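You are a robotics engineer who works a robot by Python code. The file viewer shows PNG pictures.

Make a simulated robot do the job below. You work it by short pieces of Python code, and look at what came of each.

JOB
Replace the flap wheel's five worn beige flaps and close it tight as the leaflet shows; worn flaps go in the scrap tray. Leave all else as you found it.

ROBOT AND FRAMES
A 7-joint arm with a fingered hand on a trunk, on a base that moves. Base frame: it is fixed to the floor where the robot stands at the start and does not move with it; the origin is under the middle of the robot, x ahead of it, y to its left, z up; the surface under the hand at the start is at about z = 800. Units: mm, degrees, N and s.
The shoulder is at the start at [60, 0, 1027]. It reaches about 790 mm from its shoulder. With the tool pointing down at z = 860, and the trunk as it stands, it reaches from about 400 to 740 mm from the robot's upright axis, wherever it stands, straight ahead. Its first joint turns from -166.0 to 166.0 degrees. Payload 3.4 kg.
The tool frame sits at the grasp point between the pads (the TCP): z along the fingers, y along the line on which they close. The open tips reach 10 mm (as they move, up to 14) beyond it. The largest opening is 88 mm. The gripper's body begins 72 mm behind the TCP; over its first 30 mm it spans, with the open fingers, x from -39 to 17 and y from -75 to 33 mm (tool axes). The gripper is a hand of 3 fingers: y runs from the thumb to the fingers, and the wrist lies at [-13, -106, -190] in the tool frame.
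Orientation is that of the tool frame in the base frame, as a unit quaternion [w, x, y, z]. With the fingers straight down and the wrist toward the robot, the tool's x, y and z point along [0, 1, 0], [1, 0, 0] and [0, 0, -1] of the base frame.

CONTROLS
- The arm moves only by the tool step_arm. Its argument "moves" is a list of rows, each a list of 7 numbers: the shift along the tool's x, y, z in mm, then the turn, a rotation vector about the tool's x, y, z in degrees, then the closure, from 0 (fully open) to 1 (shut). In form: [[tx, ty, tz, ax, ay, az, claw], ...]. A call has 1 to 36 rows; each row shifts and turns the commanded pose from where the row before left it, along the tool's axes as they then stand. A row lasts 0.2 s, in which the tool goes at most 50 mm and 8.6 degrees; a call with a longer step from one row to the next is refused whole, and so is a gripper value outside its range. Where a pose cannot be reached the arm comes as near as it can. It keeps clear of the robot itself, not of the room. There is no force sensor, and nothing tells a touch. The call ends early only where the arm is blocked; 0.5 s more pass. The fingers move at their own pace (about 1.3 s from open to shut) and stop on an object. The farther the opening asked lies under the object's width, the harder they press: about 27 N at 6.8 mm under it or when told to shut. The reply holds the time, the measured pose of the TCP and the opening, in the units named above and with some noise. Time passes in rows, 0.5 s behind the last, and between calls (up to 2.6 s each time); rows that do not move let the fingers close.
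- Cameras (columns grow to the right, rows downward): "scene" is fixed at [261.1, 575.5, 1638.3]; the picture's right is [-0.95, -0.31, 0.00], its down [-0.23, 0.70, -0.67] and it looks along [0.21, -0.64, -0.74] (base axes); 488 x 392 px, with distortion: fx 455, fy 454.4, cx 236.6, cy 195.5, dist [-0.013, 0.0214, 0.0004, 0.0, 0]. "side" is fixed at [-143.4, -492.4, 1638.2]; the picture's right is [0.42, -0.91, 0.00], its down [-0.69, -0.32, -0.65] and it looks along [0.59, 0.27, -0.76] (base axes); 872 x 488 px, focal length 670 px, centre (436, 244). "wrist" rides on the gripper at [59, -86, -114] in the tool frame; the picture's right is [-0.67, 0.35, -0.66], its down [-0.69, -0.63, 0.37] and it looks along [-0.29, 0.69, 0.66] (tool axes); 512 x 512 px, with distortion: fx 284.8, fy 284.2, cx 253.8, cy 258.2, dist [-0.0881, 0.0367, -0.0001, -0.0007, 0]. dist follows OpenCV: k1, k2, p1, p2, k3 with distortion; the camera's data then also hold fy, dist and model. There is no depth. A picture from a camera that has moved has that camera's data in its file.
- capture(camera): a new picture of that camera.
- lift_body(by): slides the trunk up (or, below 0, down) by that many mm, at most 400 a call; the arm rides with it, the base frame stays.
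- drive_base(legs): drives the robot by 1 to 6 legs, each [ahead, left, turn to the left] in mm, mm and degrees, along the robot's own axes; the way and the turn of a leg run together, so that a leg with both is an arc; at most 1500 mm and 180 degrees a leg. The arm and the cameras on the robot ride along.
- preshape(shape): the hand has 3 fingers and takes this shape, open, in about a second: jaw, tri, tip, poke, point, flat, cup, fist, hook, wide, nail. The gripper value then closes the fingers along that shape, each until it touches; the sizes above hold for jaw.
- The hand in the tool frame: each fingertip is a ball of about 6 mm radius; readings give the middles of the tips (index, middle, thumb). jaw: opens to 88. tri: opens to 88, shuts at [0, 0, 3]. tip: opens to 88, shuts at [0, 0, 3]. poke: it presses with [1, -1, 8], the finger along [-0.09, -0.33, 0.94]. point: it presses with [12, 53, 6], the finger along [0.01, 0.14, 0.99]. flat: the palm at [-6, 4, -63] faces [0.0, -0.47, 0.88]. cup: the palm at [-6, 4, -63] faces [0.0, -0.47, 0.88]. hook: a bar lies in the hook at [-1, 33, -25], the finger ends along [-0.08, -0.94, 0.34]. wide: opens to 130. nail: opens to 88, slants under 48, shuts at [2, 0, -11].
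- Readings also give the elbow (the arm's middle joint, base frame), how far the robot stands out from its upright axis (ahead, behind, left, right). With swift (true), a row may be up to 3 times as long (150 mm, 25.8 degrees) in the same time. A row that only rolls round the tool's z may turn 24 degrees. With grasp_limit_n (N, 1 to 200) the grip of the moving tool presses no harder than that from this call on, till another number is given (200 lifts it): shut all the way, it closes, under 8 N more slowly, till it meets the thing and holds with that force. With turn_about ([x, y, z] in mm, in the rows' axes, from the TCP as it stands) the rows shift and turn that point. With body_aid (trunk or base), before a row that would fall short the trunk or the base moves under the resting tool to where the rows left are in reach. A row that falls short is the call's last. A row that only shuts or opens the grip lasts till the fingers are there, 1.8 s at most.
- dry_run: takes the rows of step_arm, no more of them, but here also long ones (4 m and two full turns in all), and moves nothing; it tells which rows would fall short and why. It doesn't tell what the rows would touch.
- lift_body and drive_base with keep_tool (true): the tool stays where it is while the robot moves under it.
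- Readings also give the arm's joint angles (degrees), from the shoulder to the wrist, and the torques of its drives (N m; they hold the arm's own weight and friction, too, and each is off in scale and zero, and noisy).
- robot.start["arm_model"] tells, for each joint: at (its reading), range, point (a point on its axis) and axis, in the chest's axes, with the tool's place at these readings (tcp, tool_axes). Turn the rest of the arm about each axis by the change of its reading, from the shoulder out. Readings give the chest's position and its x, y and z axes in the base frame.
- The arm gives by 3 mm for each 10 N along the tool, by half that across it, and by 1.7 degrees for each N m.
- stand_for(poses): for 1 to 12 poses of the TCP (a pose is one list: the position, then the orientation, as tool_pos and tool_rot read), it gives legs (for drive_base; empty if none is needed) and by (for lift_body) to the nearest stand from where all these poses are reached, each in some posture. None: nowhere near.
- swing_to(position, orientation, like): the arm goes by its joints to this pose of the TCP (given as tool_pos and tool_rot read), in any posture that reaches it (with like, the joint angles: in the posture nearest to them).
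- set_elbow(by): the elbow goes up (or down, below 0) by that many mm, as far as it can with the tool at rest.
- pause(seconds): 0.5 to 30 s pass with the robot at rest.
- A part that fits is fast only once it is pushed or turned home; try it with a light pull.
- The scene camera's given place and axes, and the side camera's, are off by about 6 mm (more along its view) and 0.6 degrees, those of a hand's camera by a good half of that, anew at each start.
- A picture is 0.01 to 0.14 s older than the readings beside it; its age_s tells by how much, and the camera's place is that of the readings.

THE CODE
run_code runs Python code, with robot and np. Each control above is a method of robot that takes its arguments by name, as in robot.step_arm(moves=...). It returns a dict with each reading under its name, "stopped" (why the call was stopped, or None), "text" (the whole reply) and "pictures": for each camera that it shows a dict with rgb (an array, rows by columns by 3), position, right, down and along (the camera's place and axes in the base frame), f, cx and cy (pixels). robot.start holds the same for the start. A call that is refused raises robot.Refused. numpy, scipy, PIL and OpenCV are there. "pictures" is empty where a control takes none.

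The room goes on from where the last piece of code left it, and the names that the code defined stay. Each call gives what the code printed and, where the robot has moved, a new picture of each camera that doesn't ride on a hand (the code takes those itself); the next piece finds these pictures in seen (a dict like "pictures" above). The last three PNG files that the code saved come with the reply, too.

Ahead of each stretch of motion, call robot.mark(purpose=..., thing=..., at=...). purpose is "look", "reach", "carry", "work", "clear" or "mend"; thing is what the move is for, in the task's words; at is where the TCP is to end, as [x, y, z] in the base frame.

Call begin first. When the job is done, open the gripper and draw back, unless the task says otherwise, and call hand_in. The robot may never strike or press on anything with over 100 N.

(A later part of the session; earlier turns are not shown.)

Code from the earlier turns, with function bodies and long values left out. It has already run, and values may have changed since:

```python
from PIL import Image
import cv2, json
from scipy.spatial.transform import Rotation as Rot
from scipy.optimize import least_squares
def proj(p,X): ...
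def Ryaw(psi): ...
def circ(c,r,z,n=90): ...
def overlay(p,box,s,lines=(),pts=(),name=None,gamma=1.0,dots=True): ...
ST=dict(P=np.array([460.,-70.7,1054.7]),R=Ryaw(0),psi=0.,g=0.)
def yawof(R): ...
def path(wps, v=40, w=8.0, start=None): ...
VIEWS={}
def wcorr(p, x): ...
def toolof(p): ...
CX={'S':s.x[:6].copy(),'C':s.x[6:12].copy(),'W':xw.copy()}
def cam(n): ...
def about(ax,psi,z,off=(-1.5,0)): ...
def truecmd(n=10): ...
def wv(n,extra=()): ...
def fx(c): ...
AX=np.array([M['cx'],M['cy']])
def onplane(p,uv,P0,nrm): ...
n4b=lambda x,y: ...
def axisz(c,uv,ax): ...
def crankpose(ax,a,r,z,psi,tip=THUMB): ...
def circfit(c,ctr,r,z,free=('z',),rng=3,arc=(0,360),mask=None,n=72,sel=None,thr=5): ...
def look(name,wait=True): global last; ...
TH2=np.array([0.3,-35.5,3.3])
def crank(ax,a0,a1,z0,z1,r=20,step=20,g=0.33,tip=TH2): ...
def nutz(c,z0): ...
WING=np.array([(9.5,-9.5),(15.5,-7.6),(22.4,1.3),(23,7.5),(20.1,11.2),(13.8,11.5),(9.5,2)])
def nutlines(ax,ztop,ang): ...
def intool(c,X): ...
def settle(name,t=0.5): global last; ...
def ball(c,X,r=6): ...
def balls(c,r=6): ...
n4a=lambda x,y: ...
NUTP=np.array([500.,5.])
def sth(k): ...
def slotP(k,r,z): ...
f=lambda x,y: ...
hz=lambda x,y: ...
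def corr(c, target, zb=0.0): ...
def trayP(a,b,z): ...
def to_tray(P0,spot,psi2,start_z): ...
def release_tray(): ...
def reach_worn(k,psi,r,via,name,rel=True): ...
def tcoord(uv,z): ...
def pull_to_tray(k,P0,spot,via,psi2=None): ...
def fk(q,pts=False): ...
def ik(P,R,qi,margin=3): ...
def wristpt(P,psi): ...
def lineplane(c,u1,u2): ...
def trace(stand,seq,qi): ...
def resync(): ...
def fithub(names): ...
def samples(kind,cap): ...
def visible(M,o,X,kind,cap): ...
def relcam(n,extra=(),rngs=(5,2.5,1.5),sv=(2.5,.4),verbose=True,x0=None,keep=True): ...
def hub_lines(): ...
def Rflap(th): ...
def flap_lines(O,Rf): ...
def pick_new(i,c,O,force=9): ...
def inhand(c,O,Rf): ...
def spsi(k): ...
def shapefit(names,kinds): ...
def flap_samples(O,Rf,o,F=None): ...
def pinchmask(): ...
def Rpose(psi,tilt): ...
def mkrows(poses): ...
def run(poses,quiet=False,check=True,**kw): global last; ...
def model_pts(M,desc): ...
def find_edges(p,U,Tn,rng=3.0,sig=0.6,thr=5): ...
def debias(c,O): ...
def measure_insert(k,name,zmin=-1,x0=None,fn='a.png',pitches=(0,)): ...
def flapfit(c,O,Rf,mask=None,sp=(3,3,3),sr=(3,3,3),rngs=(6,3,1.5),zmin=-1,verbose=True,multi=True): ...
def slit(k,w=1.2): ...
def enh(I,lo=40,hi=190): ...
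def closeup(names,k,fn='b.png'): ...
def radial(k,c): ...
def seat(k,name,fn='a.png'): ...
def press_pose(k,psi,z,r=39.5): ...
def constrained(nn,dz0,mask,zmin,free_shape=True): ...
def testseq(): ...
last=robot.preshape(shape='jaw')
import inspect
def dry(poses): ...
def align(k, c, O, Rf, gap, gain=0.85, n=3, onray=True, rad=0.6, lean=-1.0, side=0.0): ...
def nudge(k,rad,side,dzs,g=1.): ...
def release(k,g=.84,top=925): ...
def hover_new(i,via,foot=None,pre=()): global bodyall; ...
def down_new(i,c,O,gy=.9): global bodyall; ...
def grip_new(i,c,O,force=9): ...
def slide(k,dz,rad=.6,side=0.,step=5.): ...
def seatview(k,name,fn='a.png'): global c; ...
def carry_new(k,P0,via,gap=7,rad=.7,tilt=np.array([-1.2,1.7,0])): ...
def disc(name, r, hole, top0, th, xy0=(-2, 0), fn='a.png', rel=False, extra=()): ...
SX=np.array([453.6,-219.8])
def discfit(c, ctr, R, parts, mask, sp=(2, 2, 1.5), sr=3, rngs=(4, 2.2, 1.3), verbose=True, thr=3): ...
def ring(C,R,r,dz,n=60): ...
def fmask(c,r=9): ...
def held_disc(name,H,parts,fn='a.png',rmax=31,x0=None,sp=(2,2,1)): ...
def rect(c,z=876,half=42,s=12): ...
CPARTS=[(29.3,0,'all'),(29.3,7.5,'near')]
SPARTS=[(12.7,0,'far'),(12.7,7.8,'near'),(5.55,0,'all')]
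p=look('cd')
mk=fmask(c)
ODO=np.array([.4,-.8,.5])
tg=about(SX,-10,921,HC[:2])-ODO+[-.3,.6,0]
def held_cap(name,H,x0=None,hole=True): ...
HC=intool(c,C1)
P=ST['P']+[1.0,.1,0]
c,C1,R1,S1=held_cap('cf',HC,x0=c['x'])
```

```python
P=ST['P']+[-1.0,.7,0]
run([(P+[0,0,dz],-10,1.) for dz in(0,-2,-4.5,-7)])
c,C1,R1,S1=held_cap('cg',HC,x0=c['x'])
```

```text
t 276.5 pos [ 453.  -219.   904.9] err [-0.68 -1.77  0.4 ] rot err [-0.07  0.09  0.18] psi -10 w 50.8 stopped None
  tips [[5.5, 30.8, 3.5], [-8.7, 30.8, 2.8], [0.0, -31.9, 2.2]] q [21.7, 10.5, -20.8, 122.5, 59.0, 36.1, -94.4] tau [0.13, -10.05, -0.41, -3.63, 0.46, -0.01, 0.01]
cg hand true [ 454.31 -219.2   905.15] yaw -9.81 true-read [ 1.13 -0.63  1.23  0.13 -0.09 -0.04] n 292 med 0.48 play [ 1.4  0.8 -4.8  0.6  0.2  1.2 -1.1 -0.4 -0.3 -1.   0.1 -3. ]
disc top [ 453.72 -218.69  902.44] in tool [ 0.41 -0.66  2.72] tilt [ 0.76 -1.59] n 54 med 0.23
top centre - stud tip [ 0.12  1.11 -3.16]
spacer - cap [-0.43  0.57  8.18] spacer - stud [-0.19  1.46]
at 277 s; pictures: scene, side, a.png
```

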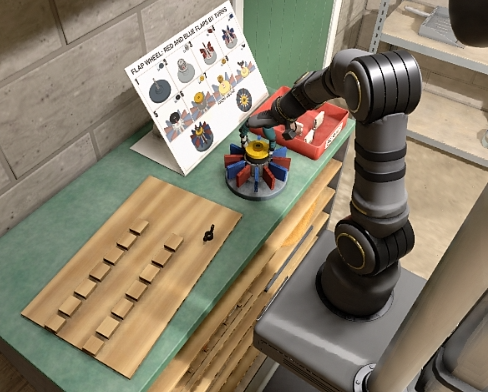

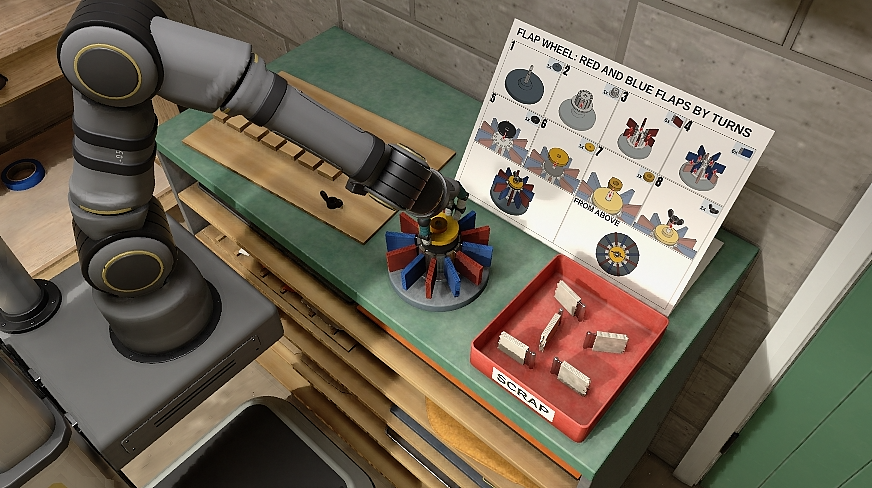

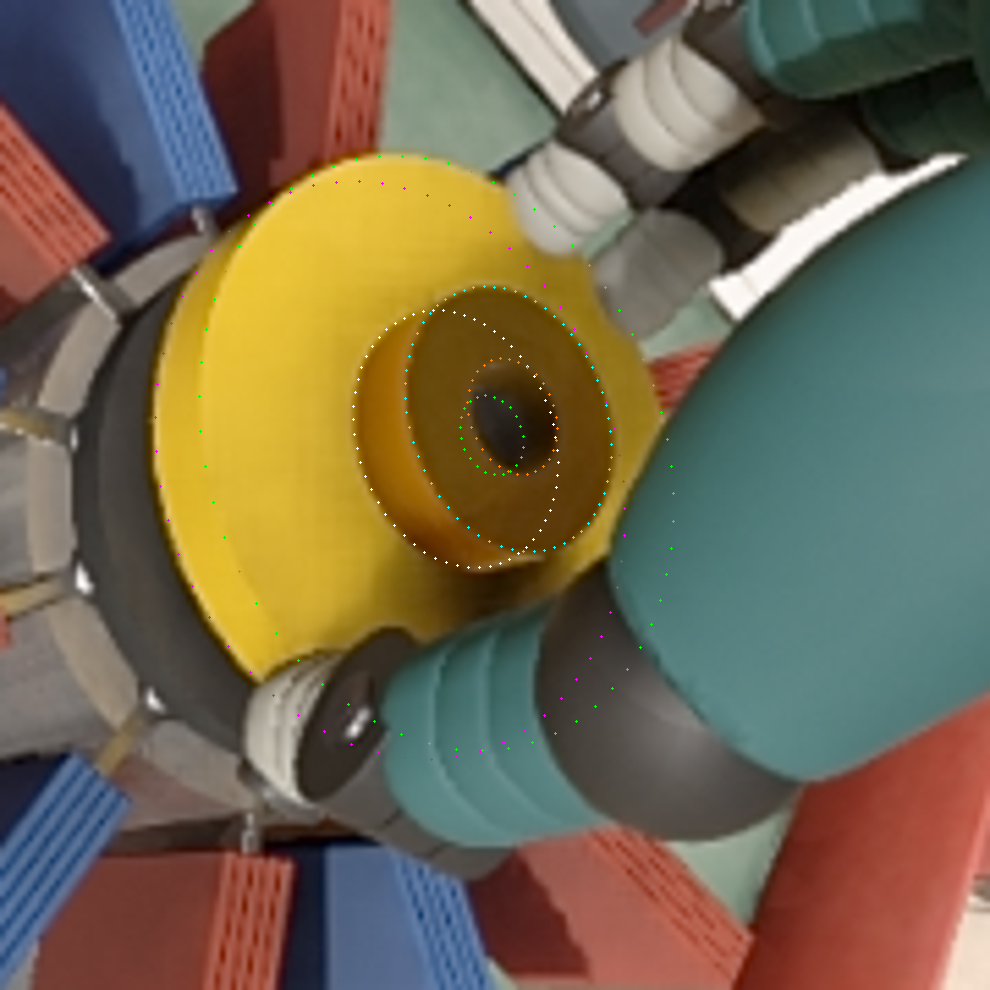

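```python
P=ST['P']+[0,-.3,0]
run([(P+[0,0,dz],-10,1.) for dz in(-3.5,-8,-12,-14.5,-15.3)])
P=ST['P'].copy()
robot.mark(purpose='clear',thing='yellow cap with brass spacer',at=[P[0],P[1],925.])
run([(P,-10,.22),(P+[0,0,5],-10,.22),(P+[0,0,18],-10,.25),(np.r_[P[:2],925],-10,.3)])
CAP=True
p=look('ch'); c=relcam('ch',extra=[cv2.convexHull(proj(cam('ch'),circ(SX,13,893,24)).astype(np.int32)).reshape(-1,2)],x0=c['x'])
mk=fmask(c); C1,R1=discfit(c,np.r_[SX,888],np.eye(3),CPARTS,mk,sp=(.7,.7,2))
S1,_=discfit(c,C1+[0,0,7.9],R1,SPARTS[:2],mk,sp=(.7,.7,2),sr=.5,rngs=(2.2,1.5,1.2))
overlay(c,(100,230,300,430),5,[ring(C1,R1,29.3,0),ring(C1,R1,29.3,7.5),ring(S1,R1,12.7,0),ring(S1,R1,12.7,7.8),circ(SX,3.9,905.6,24)],gamma=.7,name='a.png')
c0=VIEWS['c0'].get('rel') or cam('c0'); c0['T'],c0['R']=(c0['T'],c0['R']) if 'T' in c0 else toolof(VIEWS['c0'])
print('as found:'); C0,R0=discfit(c0,np.r_[SX,888],np.eye(3),CPARTS,fmask(c0),sp=(.7,.7,2)); _=discfit(c0,C0+[0,0,7.9],R0,SPARTS[:2],fmask(c0),sp=(.7,.7,2),sr=.5,rngs=(2.2,1.5,1.2))
```

```text
t 277.9 pos [ 453.4 -218.4  889.7] err [-0.28 -0.87  0.5 ] rot err [-0.16  0.01  0.18] psi -10 w 50.8 stopped None
  tips [[5.5, 30.8, 3.5], [-8.7, 30.8, 2.8], [0.0, -31.9, 2.2]] q [22.6, 12.6, -19.9, 123.1, 63.1, 35.2, -98.8] tau [-0.37, -7.66, 0.07, -3.35, 0.34, -0.07, 0.07]
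t 280.1 pos [ 453.2 -219.2  924.6] err [-0.48 -1.67 -0.4 ] rot err [-0.16  0.01  0.18] psi -10 w 62.6 stopped None
  tips [[4.6, 35.7, 4.4], [-9.3, 36.0, 3.2], [1.0, -36.3, 2.8]] q [20.9, 7.6, -21.5, 121.5, 53.8, 37.6, -88.7] tau [0.4, -8.47, -0.66, -3.98, 0.21, 0.07, 0.09]
ch hand true [ 454.   -218.36  924.71] yaw -9.86 true-read [-0.61 -0.93 -0.43  0.08 -0.08 -0.06] n 330 med 0.47 play [ 1.2  0.5 -4.6  0.8  0.3  1.4 -1.1 -0.6 -0.7 -1.  -0.2 -3.2]
disc top [ 453.76 -218.78  888.18] in tool [-0.42 -0.11 36.54] tilt [ 0.06 -0.37] n 87 med 0.25
disc top [ 452.71 -218.08  897.94] in tool [ 0.08 -1.28 26.78] tilt [-0.1  -0.21] n 37 med 0.32
as found:
disc top [ 453.36 -219.3   887.68] in tool [-0.26 -2.11  1.29] tilt [-0.06 -0.19] n 68 med 0.28
disc top [ 453.17 -218.63  896.38] in tool [ 0.33 -2.48 -7.42] tilt [-0.3  -0.06] n 27 med 0.25
at 280 s; pictures: scene, side, a.png
```

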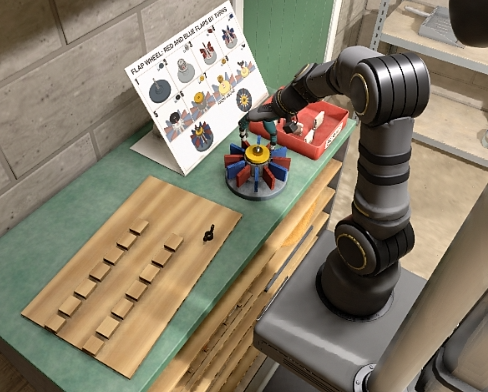

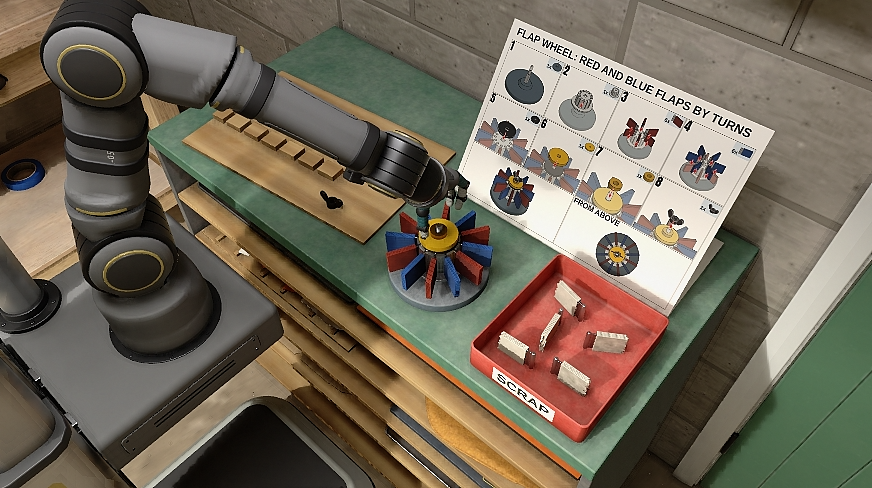

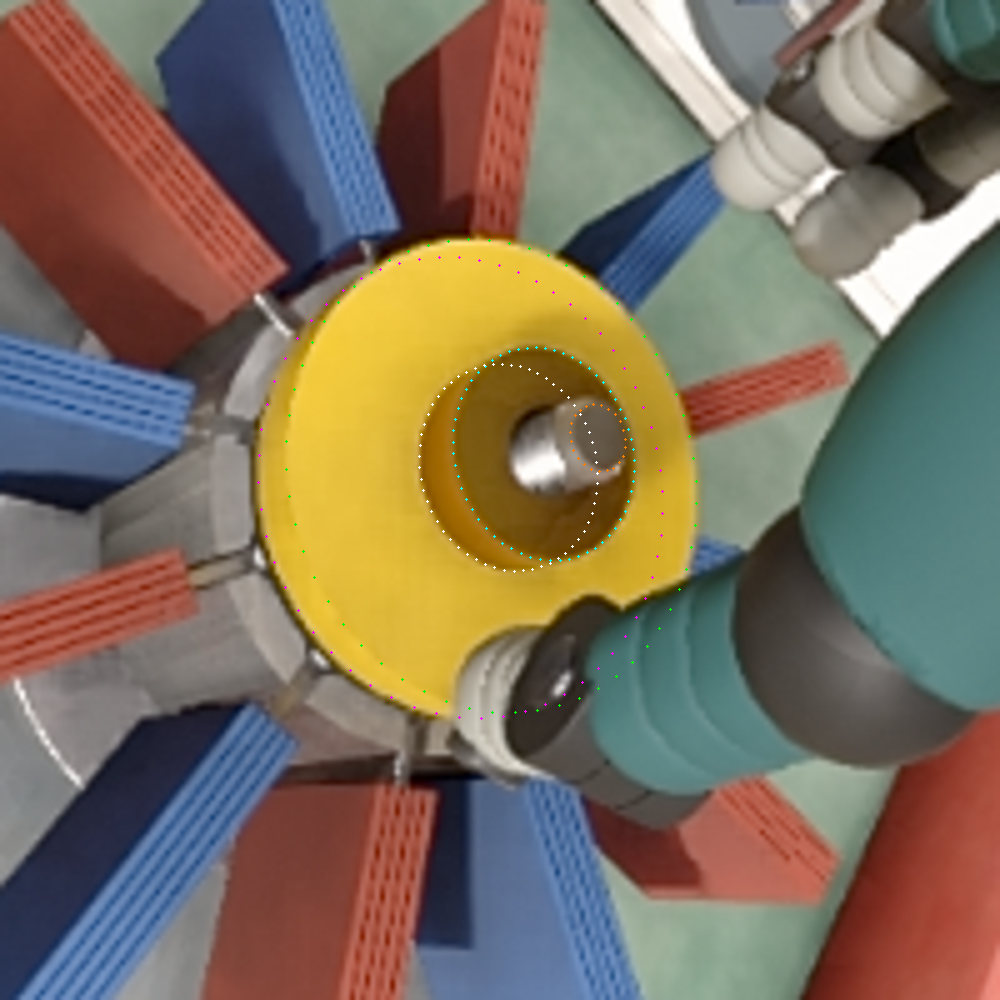

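```python
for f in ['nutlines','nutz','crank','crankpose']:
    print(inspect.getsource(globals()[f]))
print('TH2',TH2); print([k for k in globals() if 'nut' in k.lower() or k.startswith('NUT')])
ims=[overlay(cam(n),(170,250,310,390),2.4,gamma=.55) for n in('n1','n2','n3','n4','n5','n9','n11','n12','n13','n14','n15','n10')]
Image.fromarray(np.vstack([np.hstack(ims[:4]),np.hstack(ims[4:8]),np.hstack(ims[8:])])).save('a.png')
for n in('n1','n2','n3','n4','n5','n9','n10','n11','n12','n13','n14','n15'): print(n,VIEWS[n]['read']['time'],VIEWS[n]['read']['fingertips'])
```

```text
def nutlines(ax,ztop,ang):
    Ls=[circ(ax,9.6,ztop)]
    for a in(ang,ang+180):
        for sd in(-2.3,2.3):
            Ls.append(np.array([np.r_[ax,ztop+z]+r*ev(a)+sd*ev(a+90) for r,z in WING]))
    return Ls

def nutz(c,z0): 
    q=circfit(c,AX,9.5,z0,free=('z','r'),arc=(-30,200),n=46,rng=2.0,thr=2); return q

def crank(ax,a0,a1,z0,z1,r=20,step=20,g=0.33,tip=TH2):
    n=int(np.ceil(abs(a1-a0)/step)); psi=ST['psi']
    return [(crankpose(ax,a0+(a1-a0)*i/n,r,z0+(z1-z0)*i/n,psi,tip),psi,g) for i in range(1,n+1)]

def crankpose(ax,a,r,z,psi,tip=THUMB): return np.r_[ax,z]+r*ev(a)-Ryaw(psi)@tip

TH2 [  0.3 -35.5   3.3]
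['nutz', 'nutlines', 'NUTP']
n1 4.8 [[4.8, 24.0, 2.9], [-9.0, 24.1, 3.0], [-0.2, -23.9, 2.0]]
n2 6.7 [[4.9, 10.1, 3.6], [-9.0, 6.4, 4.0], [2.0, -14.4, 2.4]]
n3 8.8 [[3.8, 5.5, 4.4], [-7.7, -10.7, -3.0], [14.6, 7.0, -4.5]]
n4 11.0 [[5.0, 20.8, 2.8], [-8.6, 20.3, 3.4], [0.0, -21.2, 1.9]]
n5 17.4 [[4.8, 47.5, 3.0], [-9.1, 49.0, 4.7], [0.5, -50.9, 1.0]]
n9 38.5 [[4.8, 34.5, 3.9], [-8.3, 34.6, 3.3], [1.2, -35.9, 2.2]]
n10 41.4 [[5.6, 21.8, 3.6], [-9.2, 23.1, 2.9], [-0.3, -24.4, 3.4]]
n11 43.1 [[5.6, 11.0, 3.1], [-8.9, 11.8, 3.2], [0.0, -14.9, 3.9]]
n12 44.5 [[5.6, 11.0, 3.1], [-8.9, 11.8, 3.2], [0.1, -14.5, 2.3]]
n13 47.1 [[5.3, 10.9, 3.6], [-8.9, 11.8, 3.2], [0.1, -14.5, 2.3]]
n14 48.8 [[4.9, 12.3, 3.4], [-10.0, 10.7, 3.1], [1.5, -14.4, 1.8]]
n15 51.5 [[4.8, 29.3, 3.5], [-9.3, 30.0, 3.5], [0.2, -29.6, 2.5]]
at 280 s; pictures: a.png
```

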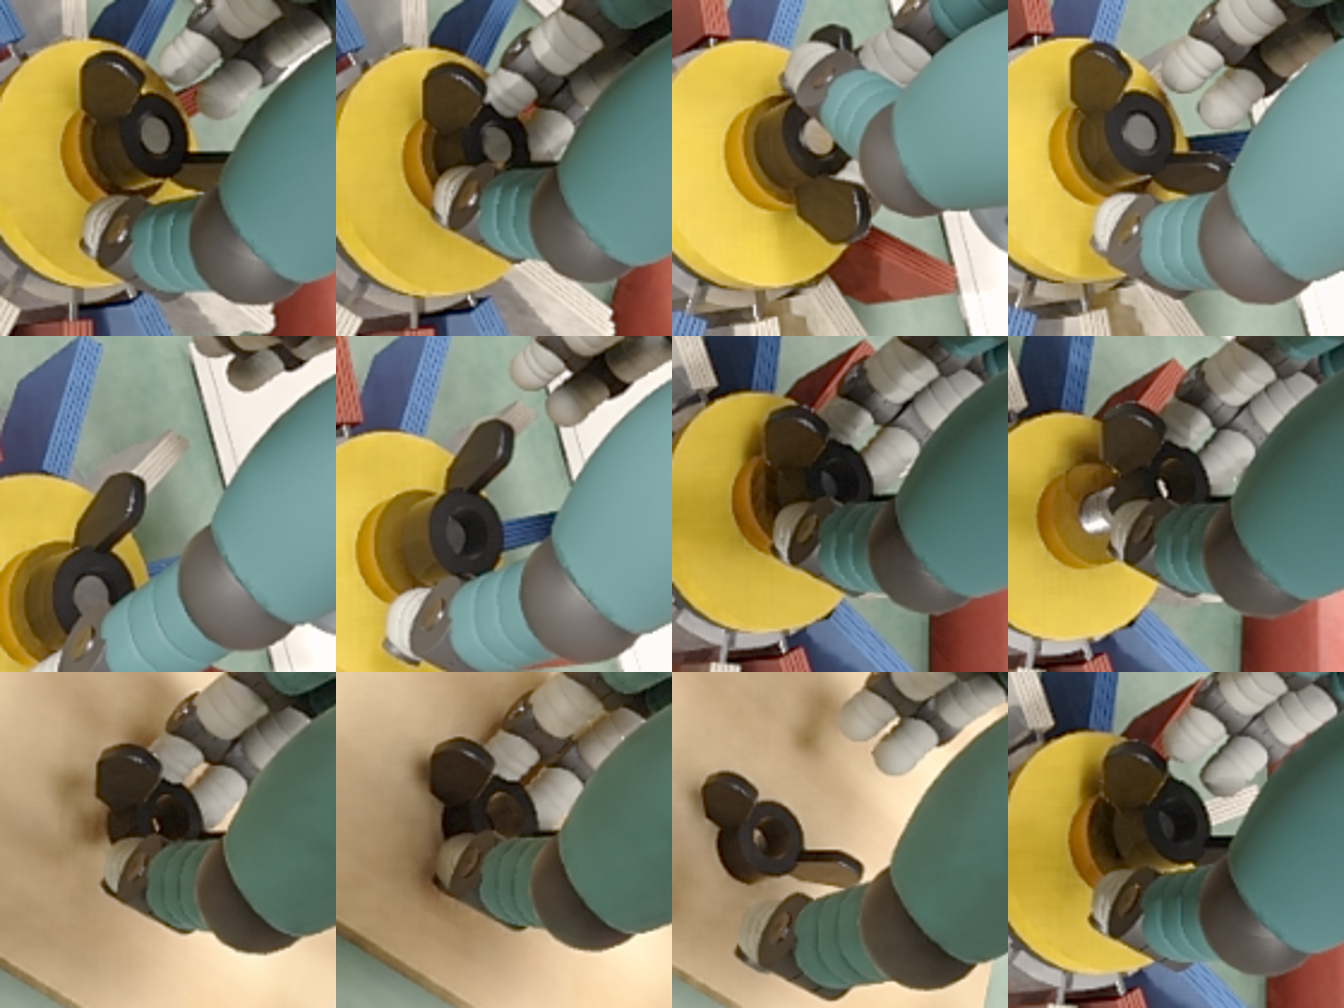

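```python
print(WING,NUTP)
ims=[]
for n,ax,z,a in[('n1',None,906.0,70.5),('n15',(500.5,4),817.5,75),('n10',AX,912.3,50),('n12',None,None,50)]:
    cc=VIEWS[n].get('rel') or cam(n)
    if 'T' not in cc: cc['T'],cc['R']=toolof(VIEWS[n])
    if ax is None: ax=(cc['T']+cc['R']@np.array([-1.5,0,0]))[:2]
    if z is None: z=cc['T'][2]
    q=circfit(cc,ax,5.2,z,free=('x','y','r'),rng=3,thr=1.5); print(n,intool(cc,np.array([q['x'],q['y'],z])),'rel' in VIEWS[n])
    u=proj(cc,np.array([[q['x'],q['y'],z]]))[0].astype(int)
    ims.append(overlay(cc,(u[0]-42,u[1]-50,u[0]+48,u[1]+40),6,nutlines((q['x'],q['y']),z,a)+[circ((q['x'],q['y']),q['r'],z,24),circ((q['x'],q['y']),9.6,z-11.3,40)],gamma=.45))
Image.fromarray(np.vstack([np.hstack(ims[:2]),np.hstack(ims[2:])])).save('a.png')
```

```text
[[ 9.5 -9.5]
 [15.5 -7.6]
 [22.4  1.3]
 [23.   7.5]
 [20.1 11.2]
 [13.8 11.5]
 [ 9.5  2. ]] [500.   5.]
{'x': 455.71, 'y': -226.12, 'r': 6.12, 'z': 906.0} n 29 med 0.99
n1 [-2.23  0.18  0.6 ] True
{'x': 499.92, 'y': 3.14, 'r': 4.52, 'z': 817.5} n 59 med 0.34
n15 [-1.15  0.93 28.95] False
{'x': 454.04, 'y': -219.5, 'r': 5.29, 'z': 912.3} n 61 med 0.48
n10 [-2.25 -0.98 -0.19] True
{'x': 453.98, 'y': -218.96, 'r': 5.38, 'z': 928.58} n 61 med 0.24
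n12 [-1.95 -0.5   0.01] True
at 280 s; pictures: a.png
```

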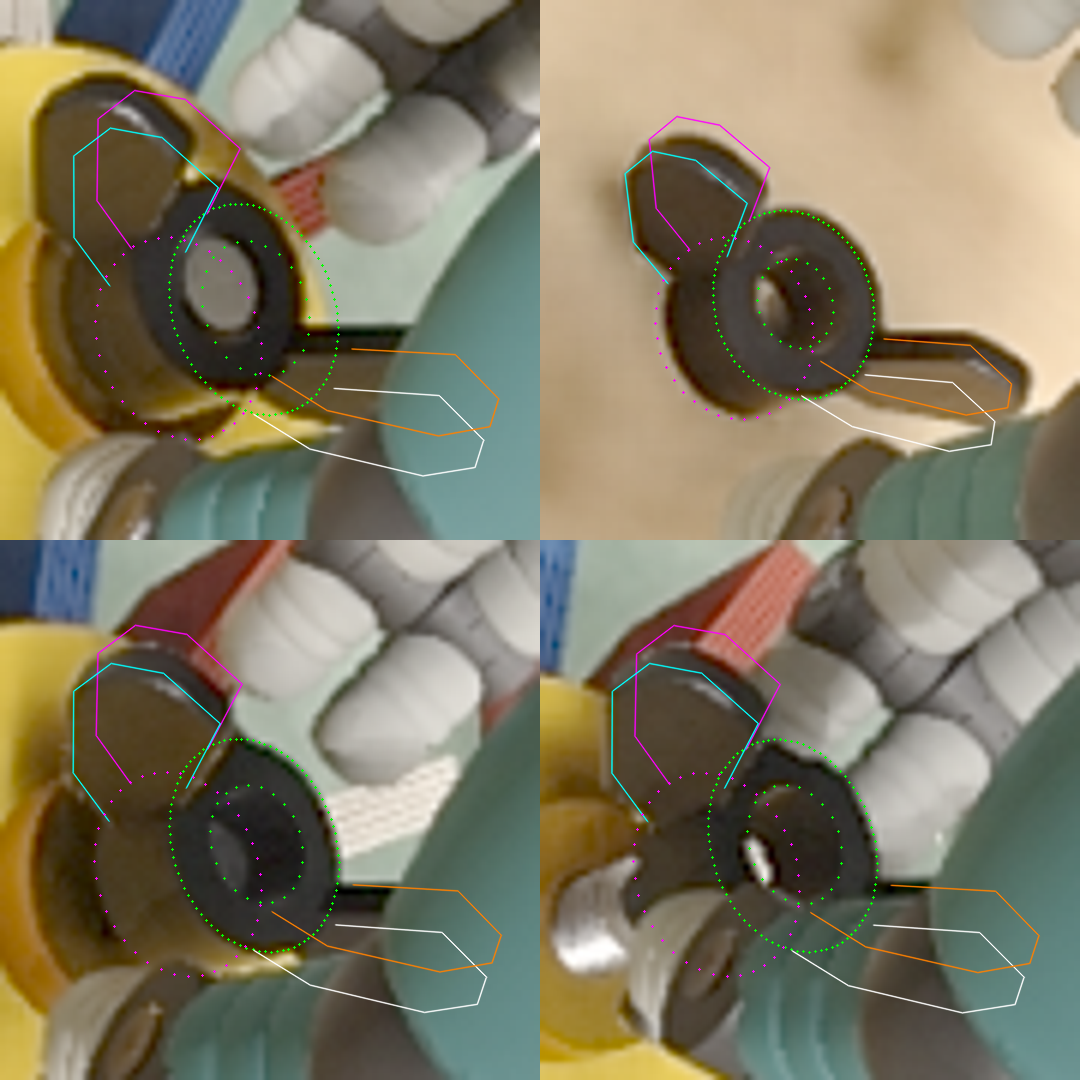

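```python
NP_=np.array([500.3,3.3])
tg=about(NP_,-12,843,(-2,0))+[0,.8,0]
robot.mark(purpose='reach',thing='wing nut',at=list(tg-[0,0,24.4]))
run(path([(np.array([462,-170,931.]),-10,.38),(np.array([492,-30,895.]),-12,.55),(tg+[-.5,-1.5,14],-12,.6,24),(tg,-12,.6,12)],v=38))
p=look('na'); c=cam('na'); c['T'],c['R']=toolof(p); mk=fmask(c,7)
NPARTS=[(9.6,0,'far'),(9.6,11.3,'near'),(5.3,0,'all')]
q=circfit(c,NP_,9.6,817.5,free=('x','y'),rng=4,arc=(-110,40),n=40)
N1,_=discfit(c,np.array([q['x'],q['y'],817.5]),np.eye(3),NPARTS,mk,sp=(2,2,.5),sr=.3,rngs=(2.2,1.5,1.2))
u=proj(c,N1[None])[0].astype(int)
overlay(c,(u[0]-50,u[1]-55,u[0]+60,u[1]+55),9,nutlines(N1[:2],N1[2],78)+[ring(N1,np.eye(3),5.3,0,24),ring(N1,np.eye(3),9.6,11.3,40)],gamma=.5,name='a.png')
```

```text
Traceback (most recent call last):
  File "code140", line 4, in <module>
    run(path([(np.array([462,-170,931.]),-10,.38),(np.array([492,-30,895.]),-12,.55),(tg+[-.5,-1.5,14],-12,.6,24),(tg,-12,.6,12)],v=38))
    ~~~^^^^^^^^^^^^^^^^^^^^^^^^^^^^^^^^^^^^^^^^^^^^^^^^^^^^^^^^^^^^^^^^^^^^^^^^^^^^^^^^^^^^^^^^^^^^^^^^^^^^^^^^^^^^^^^^^^^^^^^^^^^^^^^^^
  File "code63", line 15, in run
    if 'every row is in reach' not in t: raise RuntimeError('not run: '+t)
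                                         ^^^^^^^^^^^^^^^^^^^^^^^^^^^^^^^^^
RuntimeError: not run: would fall short: row 7 (row 7: joint 4 at its end (1 is at the shoulder); short by 22.0 mm and 0.0 degrees; the last pose is in reach with the trunk moved by -50.0 mm; with body_aid the robot looks for a place from which the rows are in reach)
fingertips at the last pose, as now bent (base frame): [[537.0, 2.0, 839.0], [535.0, -12.0, 840.0], [465.0, 12.0, 840.0]]
at 280 s; pictures: scene, side
```

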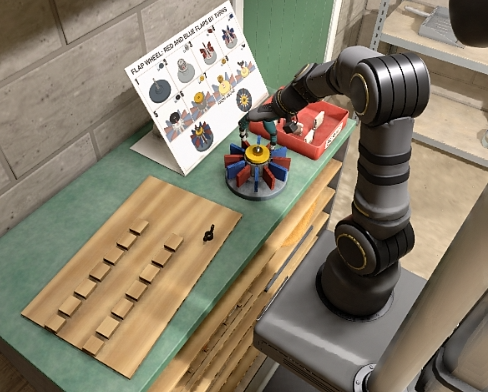

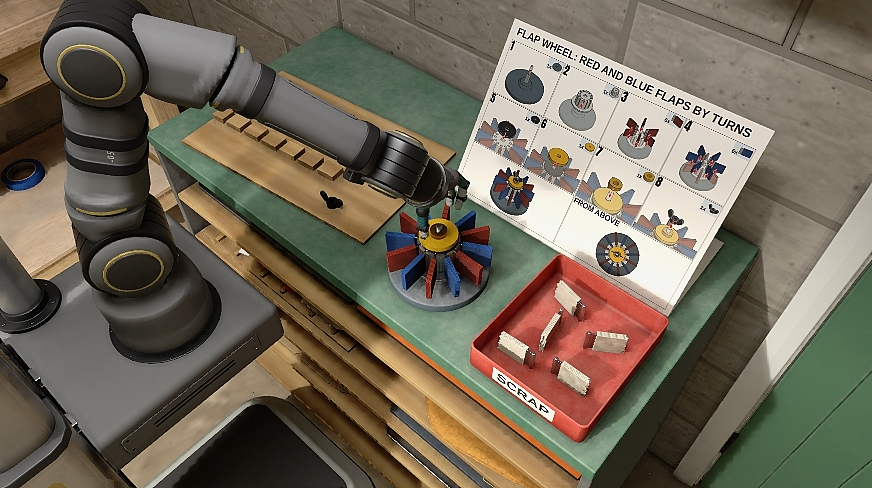

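```python
print(last['chest position'],last['trunk travel left (down, up)'],last['robot x, y, heading'],last['elbow'])
def quat(R): q=Rot.from_matrix(R).as_quat(); return [float(q[3]),float(q[0]),float(q[1]),float(q[2])]
def pose7(P,psi,t=(0,0,0)): return [float(v) for v in P]+quat(Rpose(psi,np.array(t,float)))
for psi in(-12,):
    ps=[pose7(about(NP_,psi,z,(-2,0)),psi) for z in(818,843,880)]
    print(psi,robot.stand_for(poses=ps)['text'])
    print(robot.stand_for(poses=ps+[pose7(about(SX,p_,910),p_) for p_ in(75,0,-90)])['text'])
for psi in(-12,168,-192):
  for z in(843,818):
    mid=[(np.array([480,-100,930.]),(psi-10)/2,.6)]
    print(psi,z,dry(mid+[(about(NP_,psi,900,(-2,0)),psi,.6),(about(NP_,psi,z,(-2,0)),psi,.6)]).split('\n')[0])
```

```text
[116.6, 85.6, 1027.2] [-500.0, 90.0] [119.5, 86.1, -17.0] [217.4, 17.0, 1280.9]
-12 legs: []
by: -100.0
legs: [[0.0, -75.0, 0.0]]
by: 0.0
-12 843 would fall short: row 3 (row 3: joint 4 at its end (1 is at the shoulder); short by 38.0 mm and 0.0 degrees; the last pose is in reach with the trunk moved by -50.0 mm; with body_aid the robot looks for a place from which the rows are in reach)
-12 818 would fall short: row 3 (row 3: joint 4 at its end (1 is at the shoulder); short by 62.0 mm and 0.0 degrees; the last pose is in reach with the trunk moved by 50.0 mm; with body_aid the robot looks for a place from which the rows are in reach)
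168 843 every row is in reach
168 818 every row is in reach
-192 843 every row is in reach
-192 818 every row is in reach
at 280 s; pictures: scene, side
```

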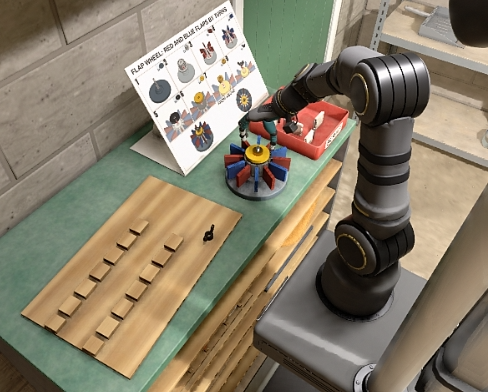

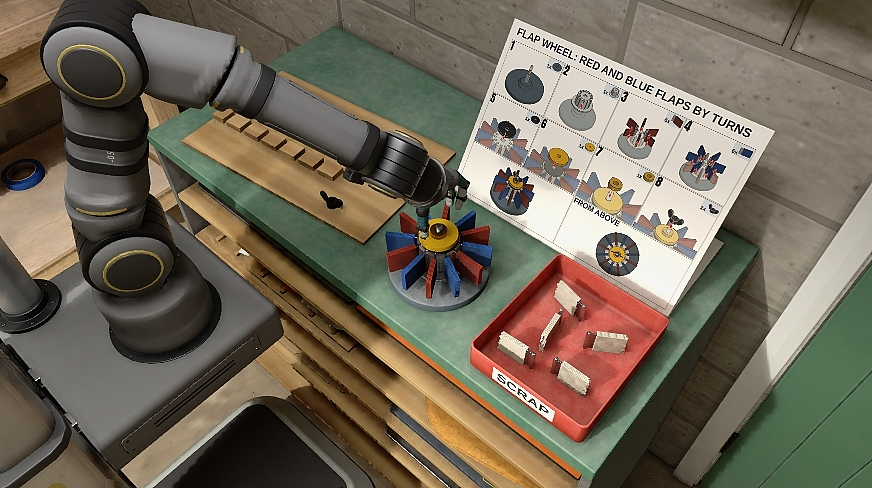

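```python
def ray(c,u):
    # pixel -> direction, by a short search on the projection
    o=np.array(c['position']); A=np.stack([c['right'],c['down'],c['along']],1)
    f=lambda x:proj(c,(o+A@np.r_[x,1]*1000)[None])[0]-u
    x=least_squares(f,[0,0]).x; d=A@np.r_[x,1]; return o,d/np.linalg.norm(d)
cS=fx('S')[1]; cC=fx('C')[1]
def tri(uS,uC):
    (o1,d1),(o2,d2)=ray(cS,np.array(uS)),ray(cC,np.array(uC)); t=np.linalg.lstsq(np.stack([d1,-d2],1),o2-o1,rcond=None)[0]; return (o1+d1*t[0]+o2+d2*t[1])/2
print('leaflet top left',tri((515,19),(125,68)),'bottom left',tri((453,189),(186,176)),'top right',tri((775,130),(229,0)))
for psi in(168,178):
    tg=about(NP_,psi,843,(-2,0))
    ps=path([(np.array([460,-185,934.]),12,.38),(np.array([488,-50,915.]),105,.55),(tg+[-.5,-1.5,16],psi-6,.6,24),(tg,psi,.6,12)],v=38)
    print(len(ps),dry(ps+[(tg-[0,0,26],psi,.6),(tg+[0,0,40],psi,.6),(about(SX,90,945),90,.6),(about(SX,75,912),75,.6),(about(SX,-10,912),-10,.6)]).split('\n')[0])
print([ (np.round(q[0]+Ryaw(q[1])@[-13,-106,-190]).tolist()) for q in ps[::3]])
```

```text
leaflet top left [ 768.86 -206.44 1064.28] bottom left [ 626.26 -167.29  799.95] top right [ 655.25 -607.7  1065.17]
22 every row is in reach
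24 every row is in reach
[[350.0, -215.0, 1119.0], [370.0, -222.0, 1124.0], [408.0, -217.0, 1121.0], [457.0, -197.0, 1115.0], [508.0, -165.0, 1108.0], [555.0, -122.0, 1098.0], [589.0, -69.0, 1082.0], [605.0, -13.0, 1056.0]]
at 280 s; pictures: scene, side
```

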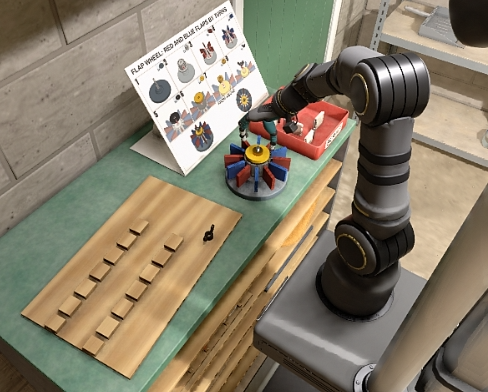

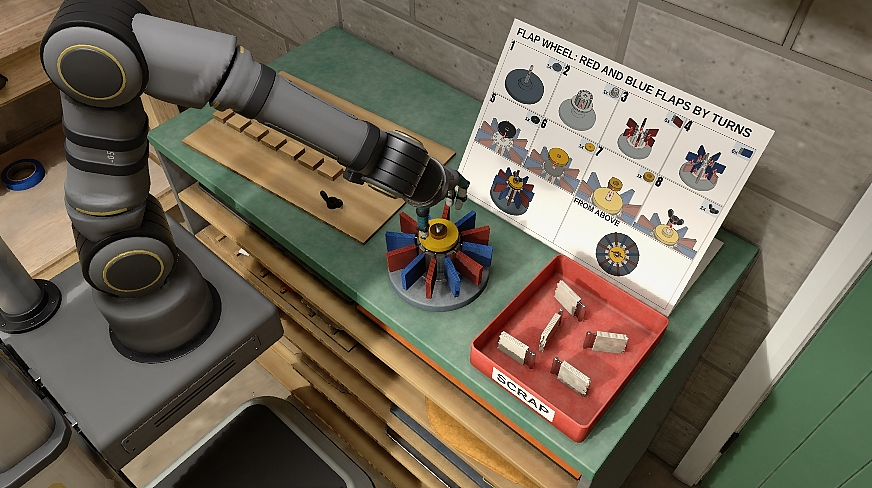

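```python
psi=168; tg=about(NP_,psi,843,(-2,0))+[0,.8,0]
robot.mark(purpose='reach',thing='wing nut',at=list(tg-[0,0,24.4]))
run(path([(np.array([460,-185,934.]),12,.38),(np.array([488,-50,915.]),105,.55),(tg+[-.5,-1.5,16],psi-6,.6,24),(tg,psi,.6,12)],v=38))
p=look('na'); c=cam('na'); c['T'],c['R']=toolof(p); mk=fmask(c,7)
NPARTS=[(9.6,0,'far'),(9.6,11.3,'near'),(5.3,0,'all')]
ph=np.degrees(np.arctan2(*(np.array(c['position'])[:2]-NP_)[::-1]))
q=circfit(c,NP_,9.6,817.5,free=('x','y'),rng=5,arc=(ph+120,ph+250),n=40)
N1,_=discfit(c,np.array([q['x'],q['y'],817.5]),np.eye(3),NPARTS,mk,sp=(2,2,.5),sr=.3,rngs=(2.2,1.5,1.2))
u=proj(c,N1[None])[0].astype(int)
overlay(c,(u[0]-50,u[1]-55,u[0]+60,u[1]+55),9,nutlines(N1[:2],N1[2],78)+[ring(N1,np.eye(3),5.3,0,24),ring(N1,np.eye(3),9.6,11.3,40)],gamma=.5,name='a.png')
print(last["joints allow a turn about the tool's z of"],last['elbow'])
```

```text
t 285.1 pos [501.1   1.3 842.3] err [ 1.22 -0.84 -0.7 ] rot err [ 0.09  0.07 -0.02] psi 168.0 w 36.0 stopped None
  tips [[5.0, 24.0, 2.9], [-8.6, 23.6, 2.6], [-0.5, -24.7, 2.4]] q [3.8, 38.2, 13.3, 94.1, -5.3, 85.8, -173.3] tau [-0.21, -13.64, 0.87, -3.14, 0.1, 0.4, 0.11]
{'x': 501.39, 'y': 4.76, 'r': 9.6, 'z': 817.5} n 35 med 0.21
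disc top [501.87   4.61 817.81] in tool [-4.25 -0.06 24.15] tilt [ 0.03 -0.04] n 54 med 0.51
[170.0, -50.0] [352.5, 9.3, 1212.2]
at 285 s; pictures: scene, side, a.png
```

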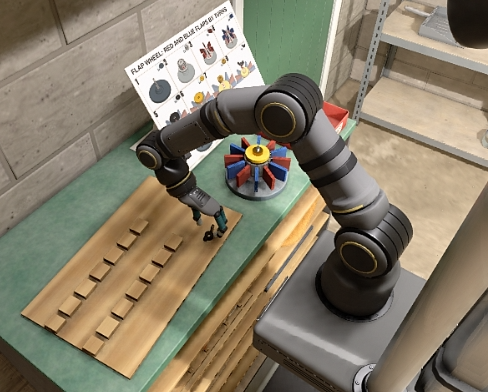

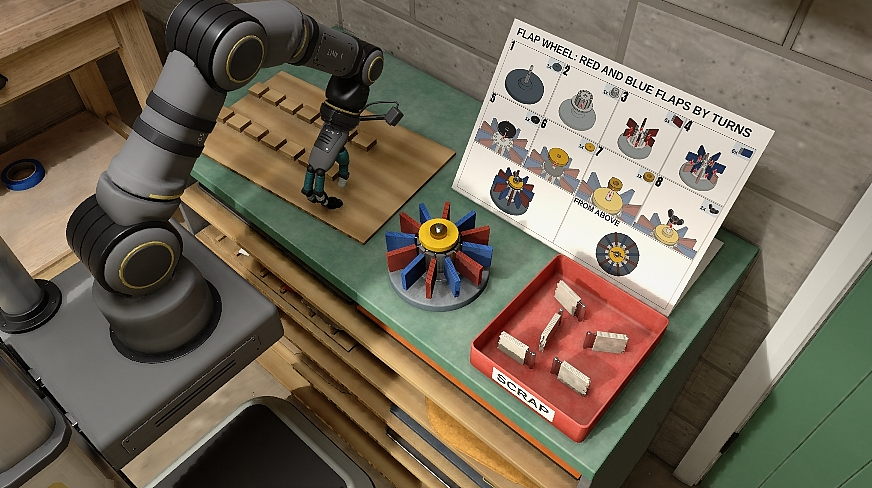

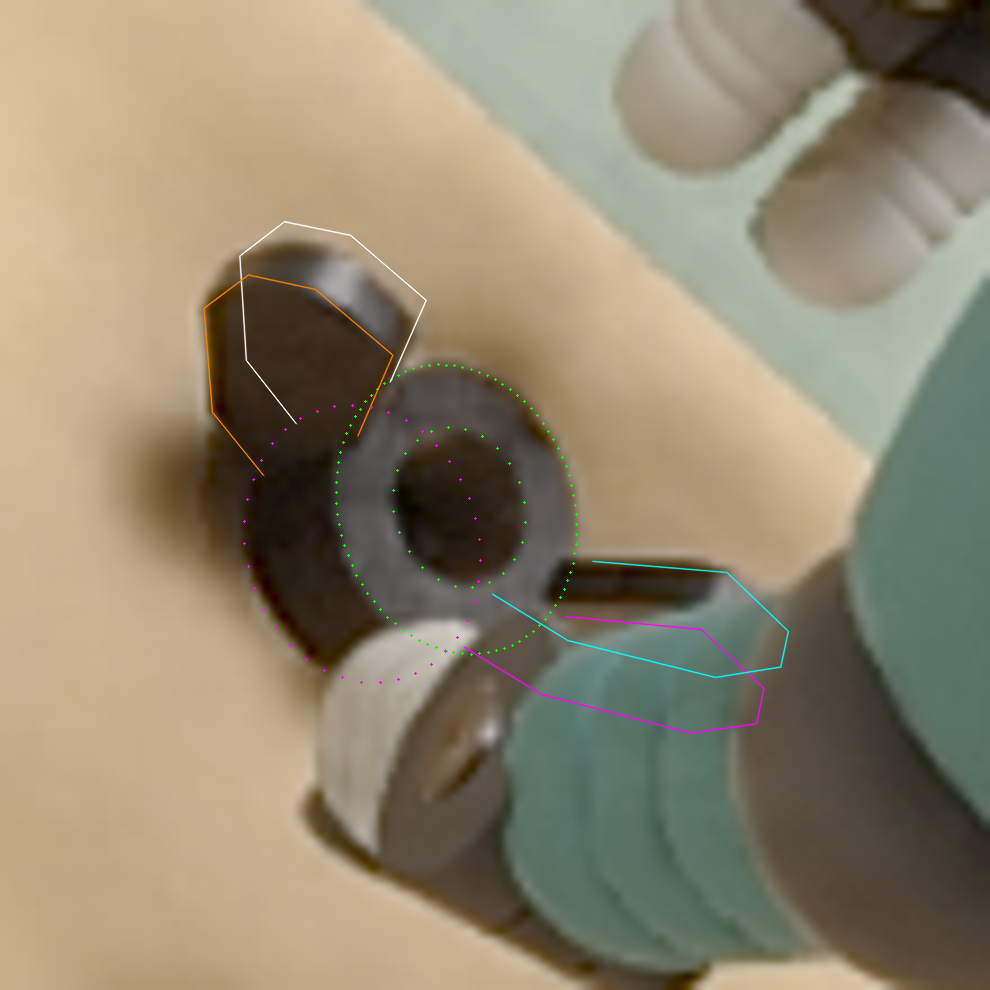

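```python
P=ST['P']+ST['R']@np.array([-2.3,.4,0])
run([(np.r_[P[:2],z],168,.6) for z in(838,831,824.5,820.7,819.4)]+[(np.r_[P[:2],819.4],168,1.)],grasp_limit_n=5)
def held_nut(c,H,fn='a.png',sz=.5,extra=[]):
    mk=fmask(c,6.5); N1,R1=discfit(c,c['T']+c['R']@H,np.eye(3),[(9.6,0,'far'),(5.3,0,'all')],mk*0,sp=(2,2,sz),sr=1.,rngs=(2.5,1.6,1.2),thr=1.5)
    u=proj(c,N1[None])[0].astype(int)
    overlay(c,(u[0]-55,u[1]-55,u[0]+55,u[1]+55),9,[ring(N1,R1,5.3,0,24),ring(N1,R1,9.6,11.3,40)]+nutlines(N1[:2],N1[2],yawof(c['R'])+90)+extra,gamma=.45,name=fn); return N1
p=look('nb'); c=cam('nb'); c['T'],c['R']=toolof(p)
N1=held_nut(c,np.array([-1.9,-.6,1.]))
```

```text
t 288.1 pos [499.5   1.3 820.2] err [-0.47 -3.18  0.8 ] rot err [ 0.09  0.07 -0.18] psi 168 w 11.1 stopped None
  tips [[5.0, 10.6, 3.3], [-9.6, 11.7, 4.0], [0.6, -14.0, 3.5]] q [6.8, 41.7, 17.5, 94.4, -8.1, 83.0, -170.7] tau [-0.17, -13.59, 1.49, -2.78, 0.07, 0.44, 0.07]
disc top [502.12   3.68 818.58] in tool [-2.19 -0.9   1.05] tilt [-0.33 -0.17] n 38 med 0.42
at 288 s; pictures: scene, side, a.png
```

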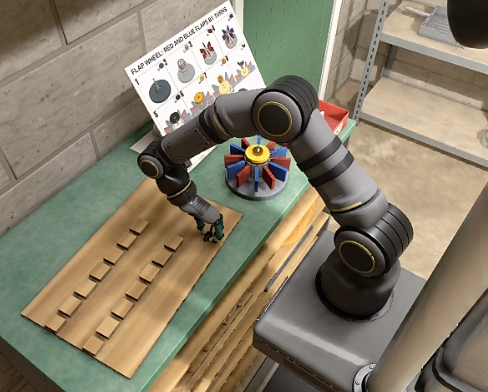

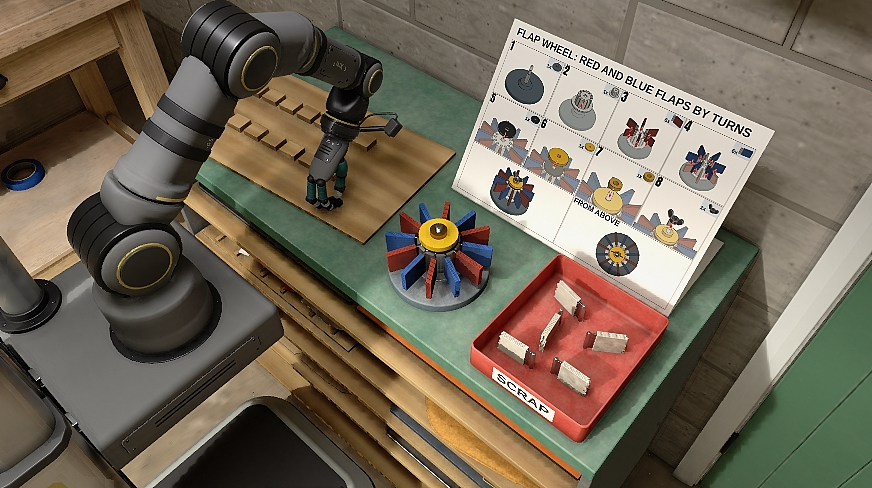

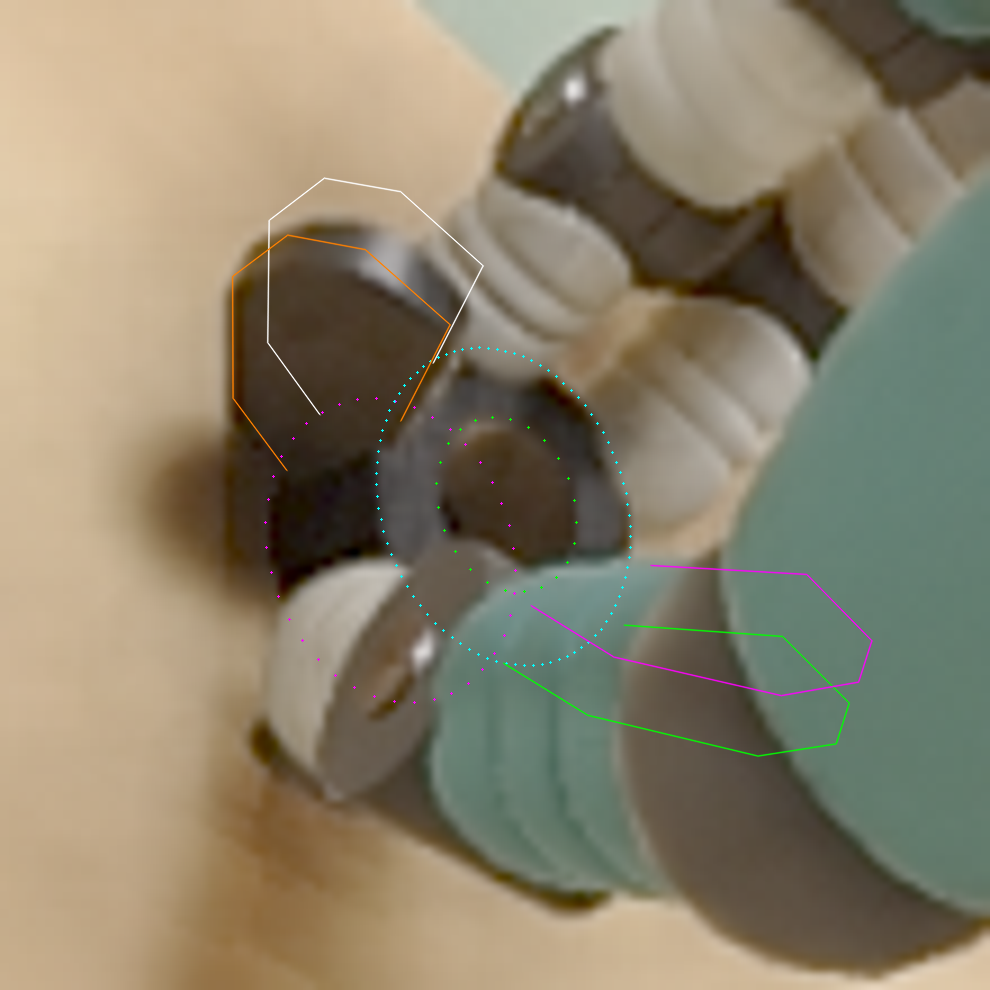

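```python
HN=np.array([-2.4,-.6,1.4]); ODO=np.array([.3,-1.2,1.]); P0=ST['P'].copy(); psi=80
tg=about(SX,psi,922.3,HN[:2])-ODO+[0,.8,0]
robot.mark(purpose='carry',thing='wing nut',at=[tg[0],tg[1],913.])
up=[(P0+[0,0,z],168,1.) for z in(4,12,26)]
run(up+path([(np.array([494,-25,890.]),152,1),(np.array([466,-165,943.]),100,1),(tg+[.7,2,14],psi+1,1,22),(tg,psi,1,9)],start=up[-1],v=38))
def nutview(name,H,x0=None,fn='a.png',sz=.5):
    p=look(name); c0=wcorr(p,CX['W']); T,R=toolof(p); C=T+R@H
    hull=cv2.convexHull(proj(c0,np.vstack([ring(C,np.eye(3),25,-12),ring(C,np.eye(3),14,24)])).astype(np.int32)).reshape(-1,2)
    c=relcam(name,extra=[hull],x0=x0); N1=held_nut(c,H,fn=fn,sz=sz,extra=[circ(SX,3.9,905.6,24)]); print('nut top - stud tip',(N1-np.r_[SX,905.6]).round(2)); return c,N1
c,N1=nutview('nc',HN)
```

```text
t 291.8 pos [ 451.4 -218.3  921.8] err [ 0.36 -1.51  0.5 ] rot err [0.   0.   0.24] psi 80.0 w 10.3 stopped None
  tips [[5.0, 10.6, 3.3], [-9.6, 11.7, 4.0], [0.6, -14.0, 3.5]] q [38.6, 36.9, 0.4, 78.9, 24.9, 92.3, -140.6] tau [0.09, -14.84, 0.15, -3.5, 0.24, 0.28, 0.02]
nc hand true [ 450.95 -220.47  921.82] yaw 80.22 true-read [-1.06 -2.24  0.39  0.3   0.08  0.14] n 323 med 0.47 play [ 1.2  0.5 -4.6  1.   1.   2.5  0.2  0.4 -0.6 -2.  -0.8 -3.9]
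disc top [ 454.12 -222.65  920.49] in tool [-3.49 -1.62  1.33] tilt [ 0.06 -0.29] n 35 med 0.95
nut top - stud tip [ 0.52 -2.85 14.89]
at 292 s; pictures: scene, side, a.png
```

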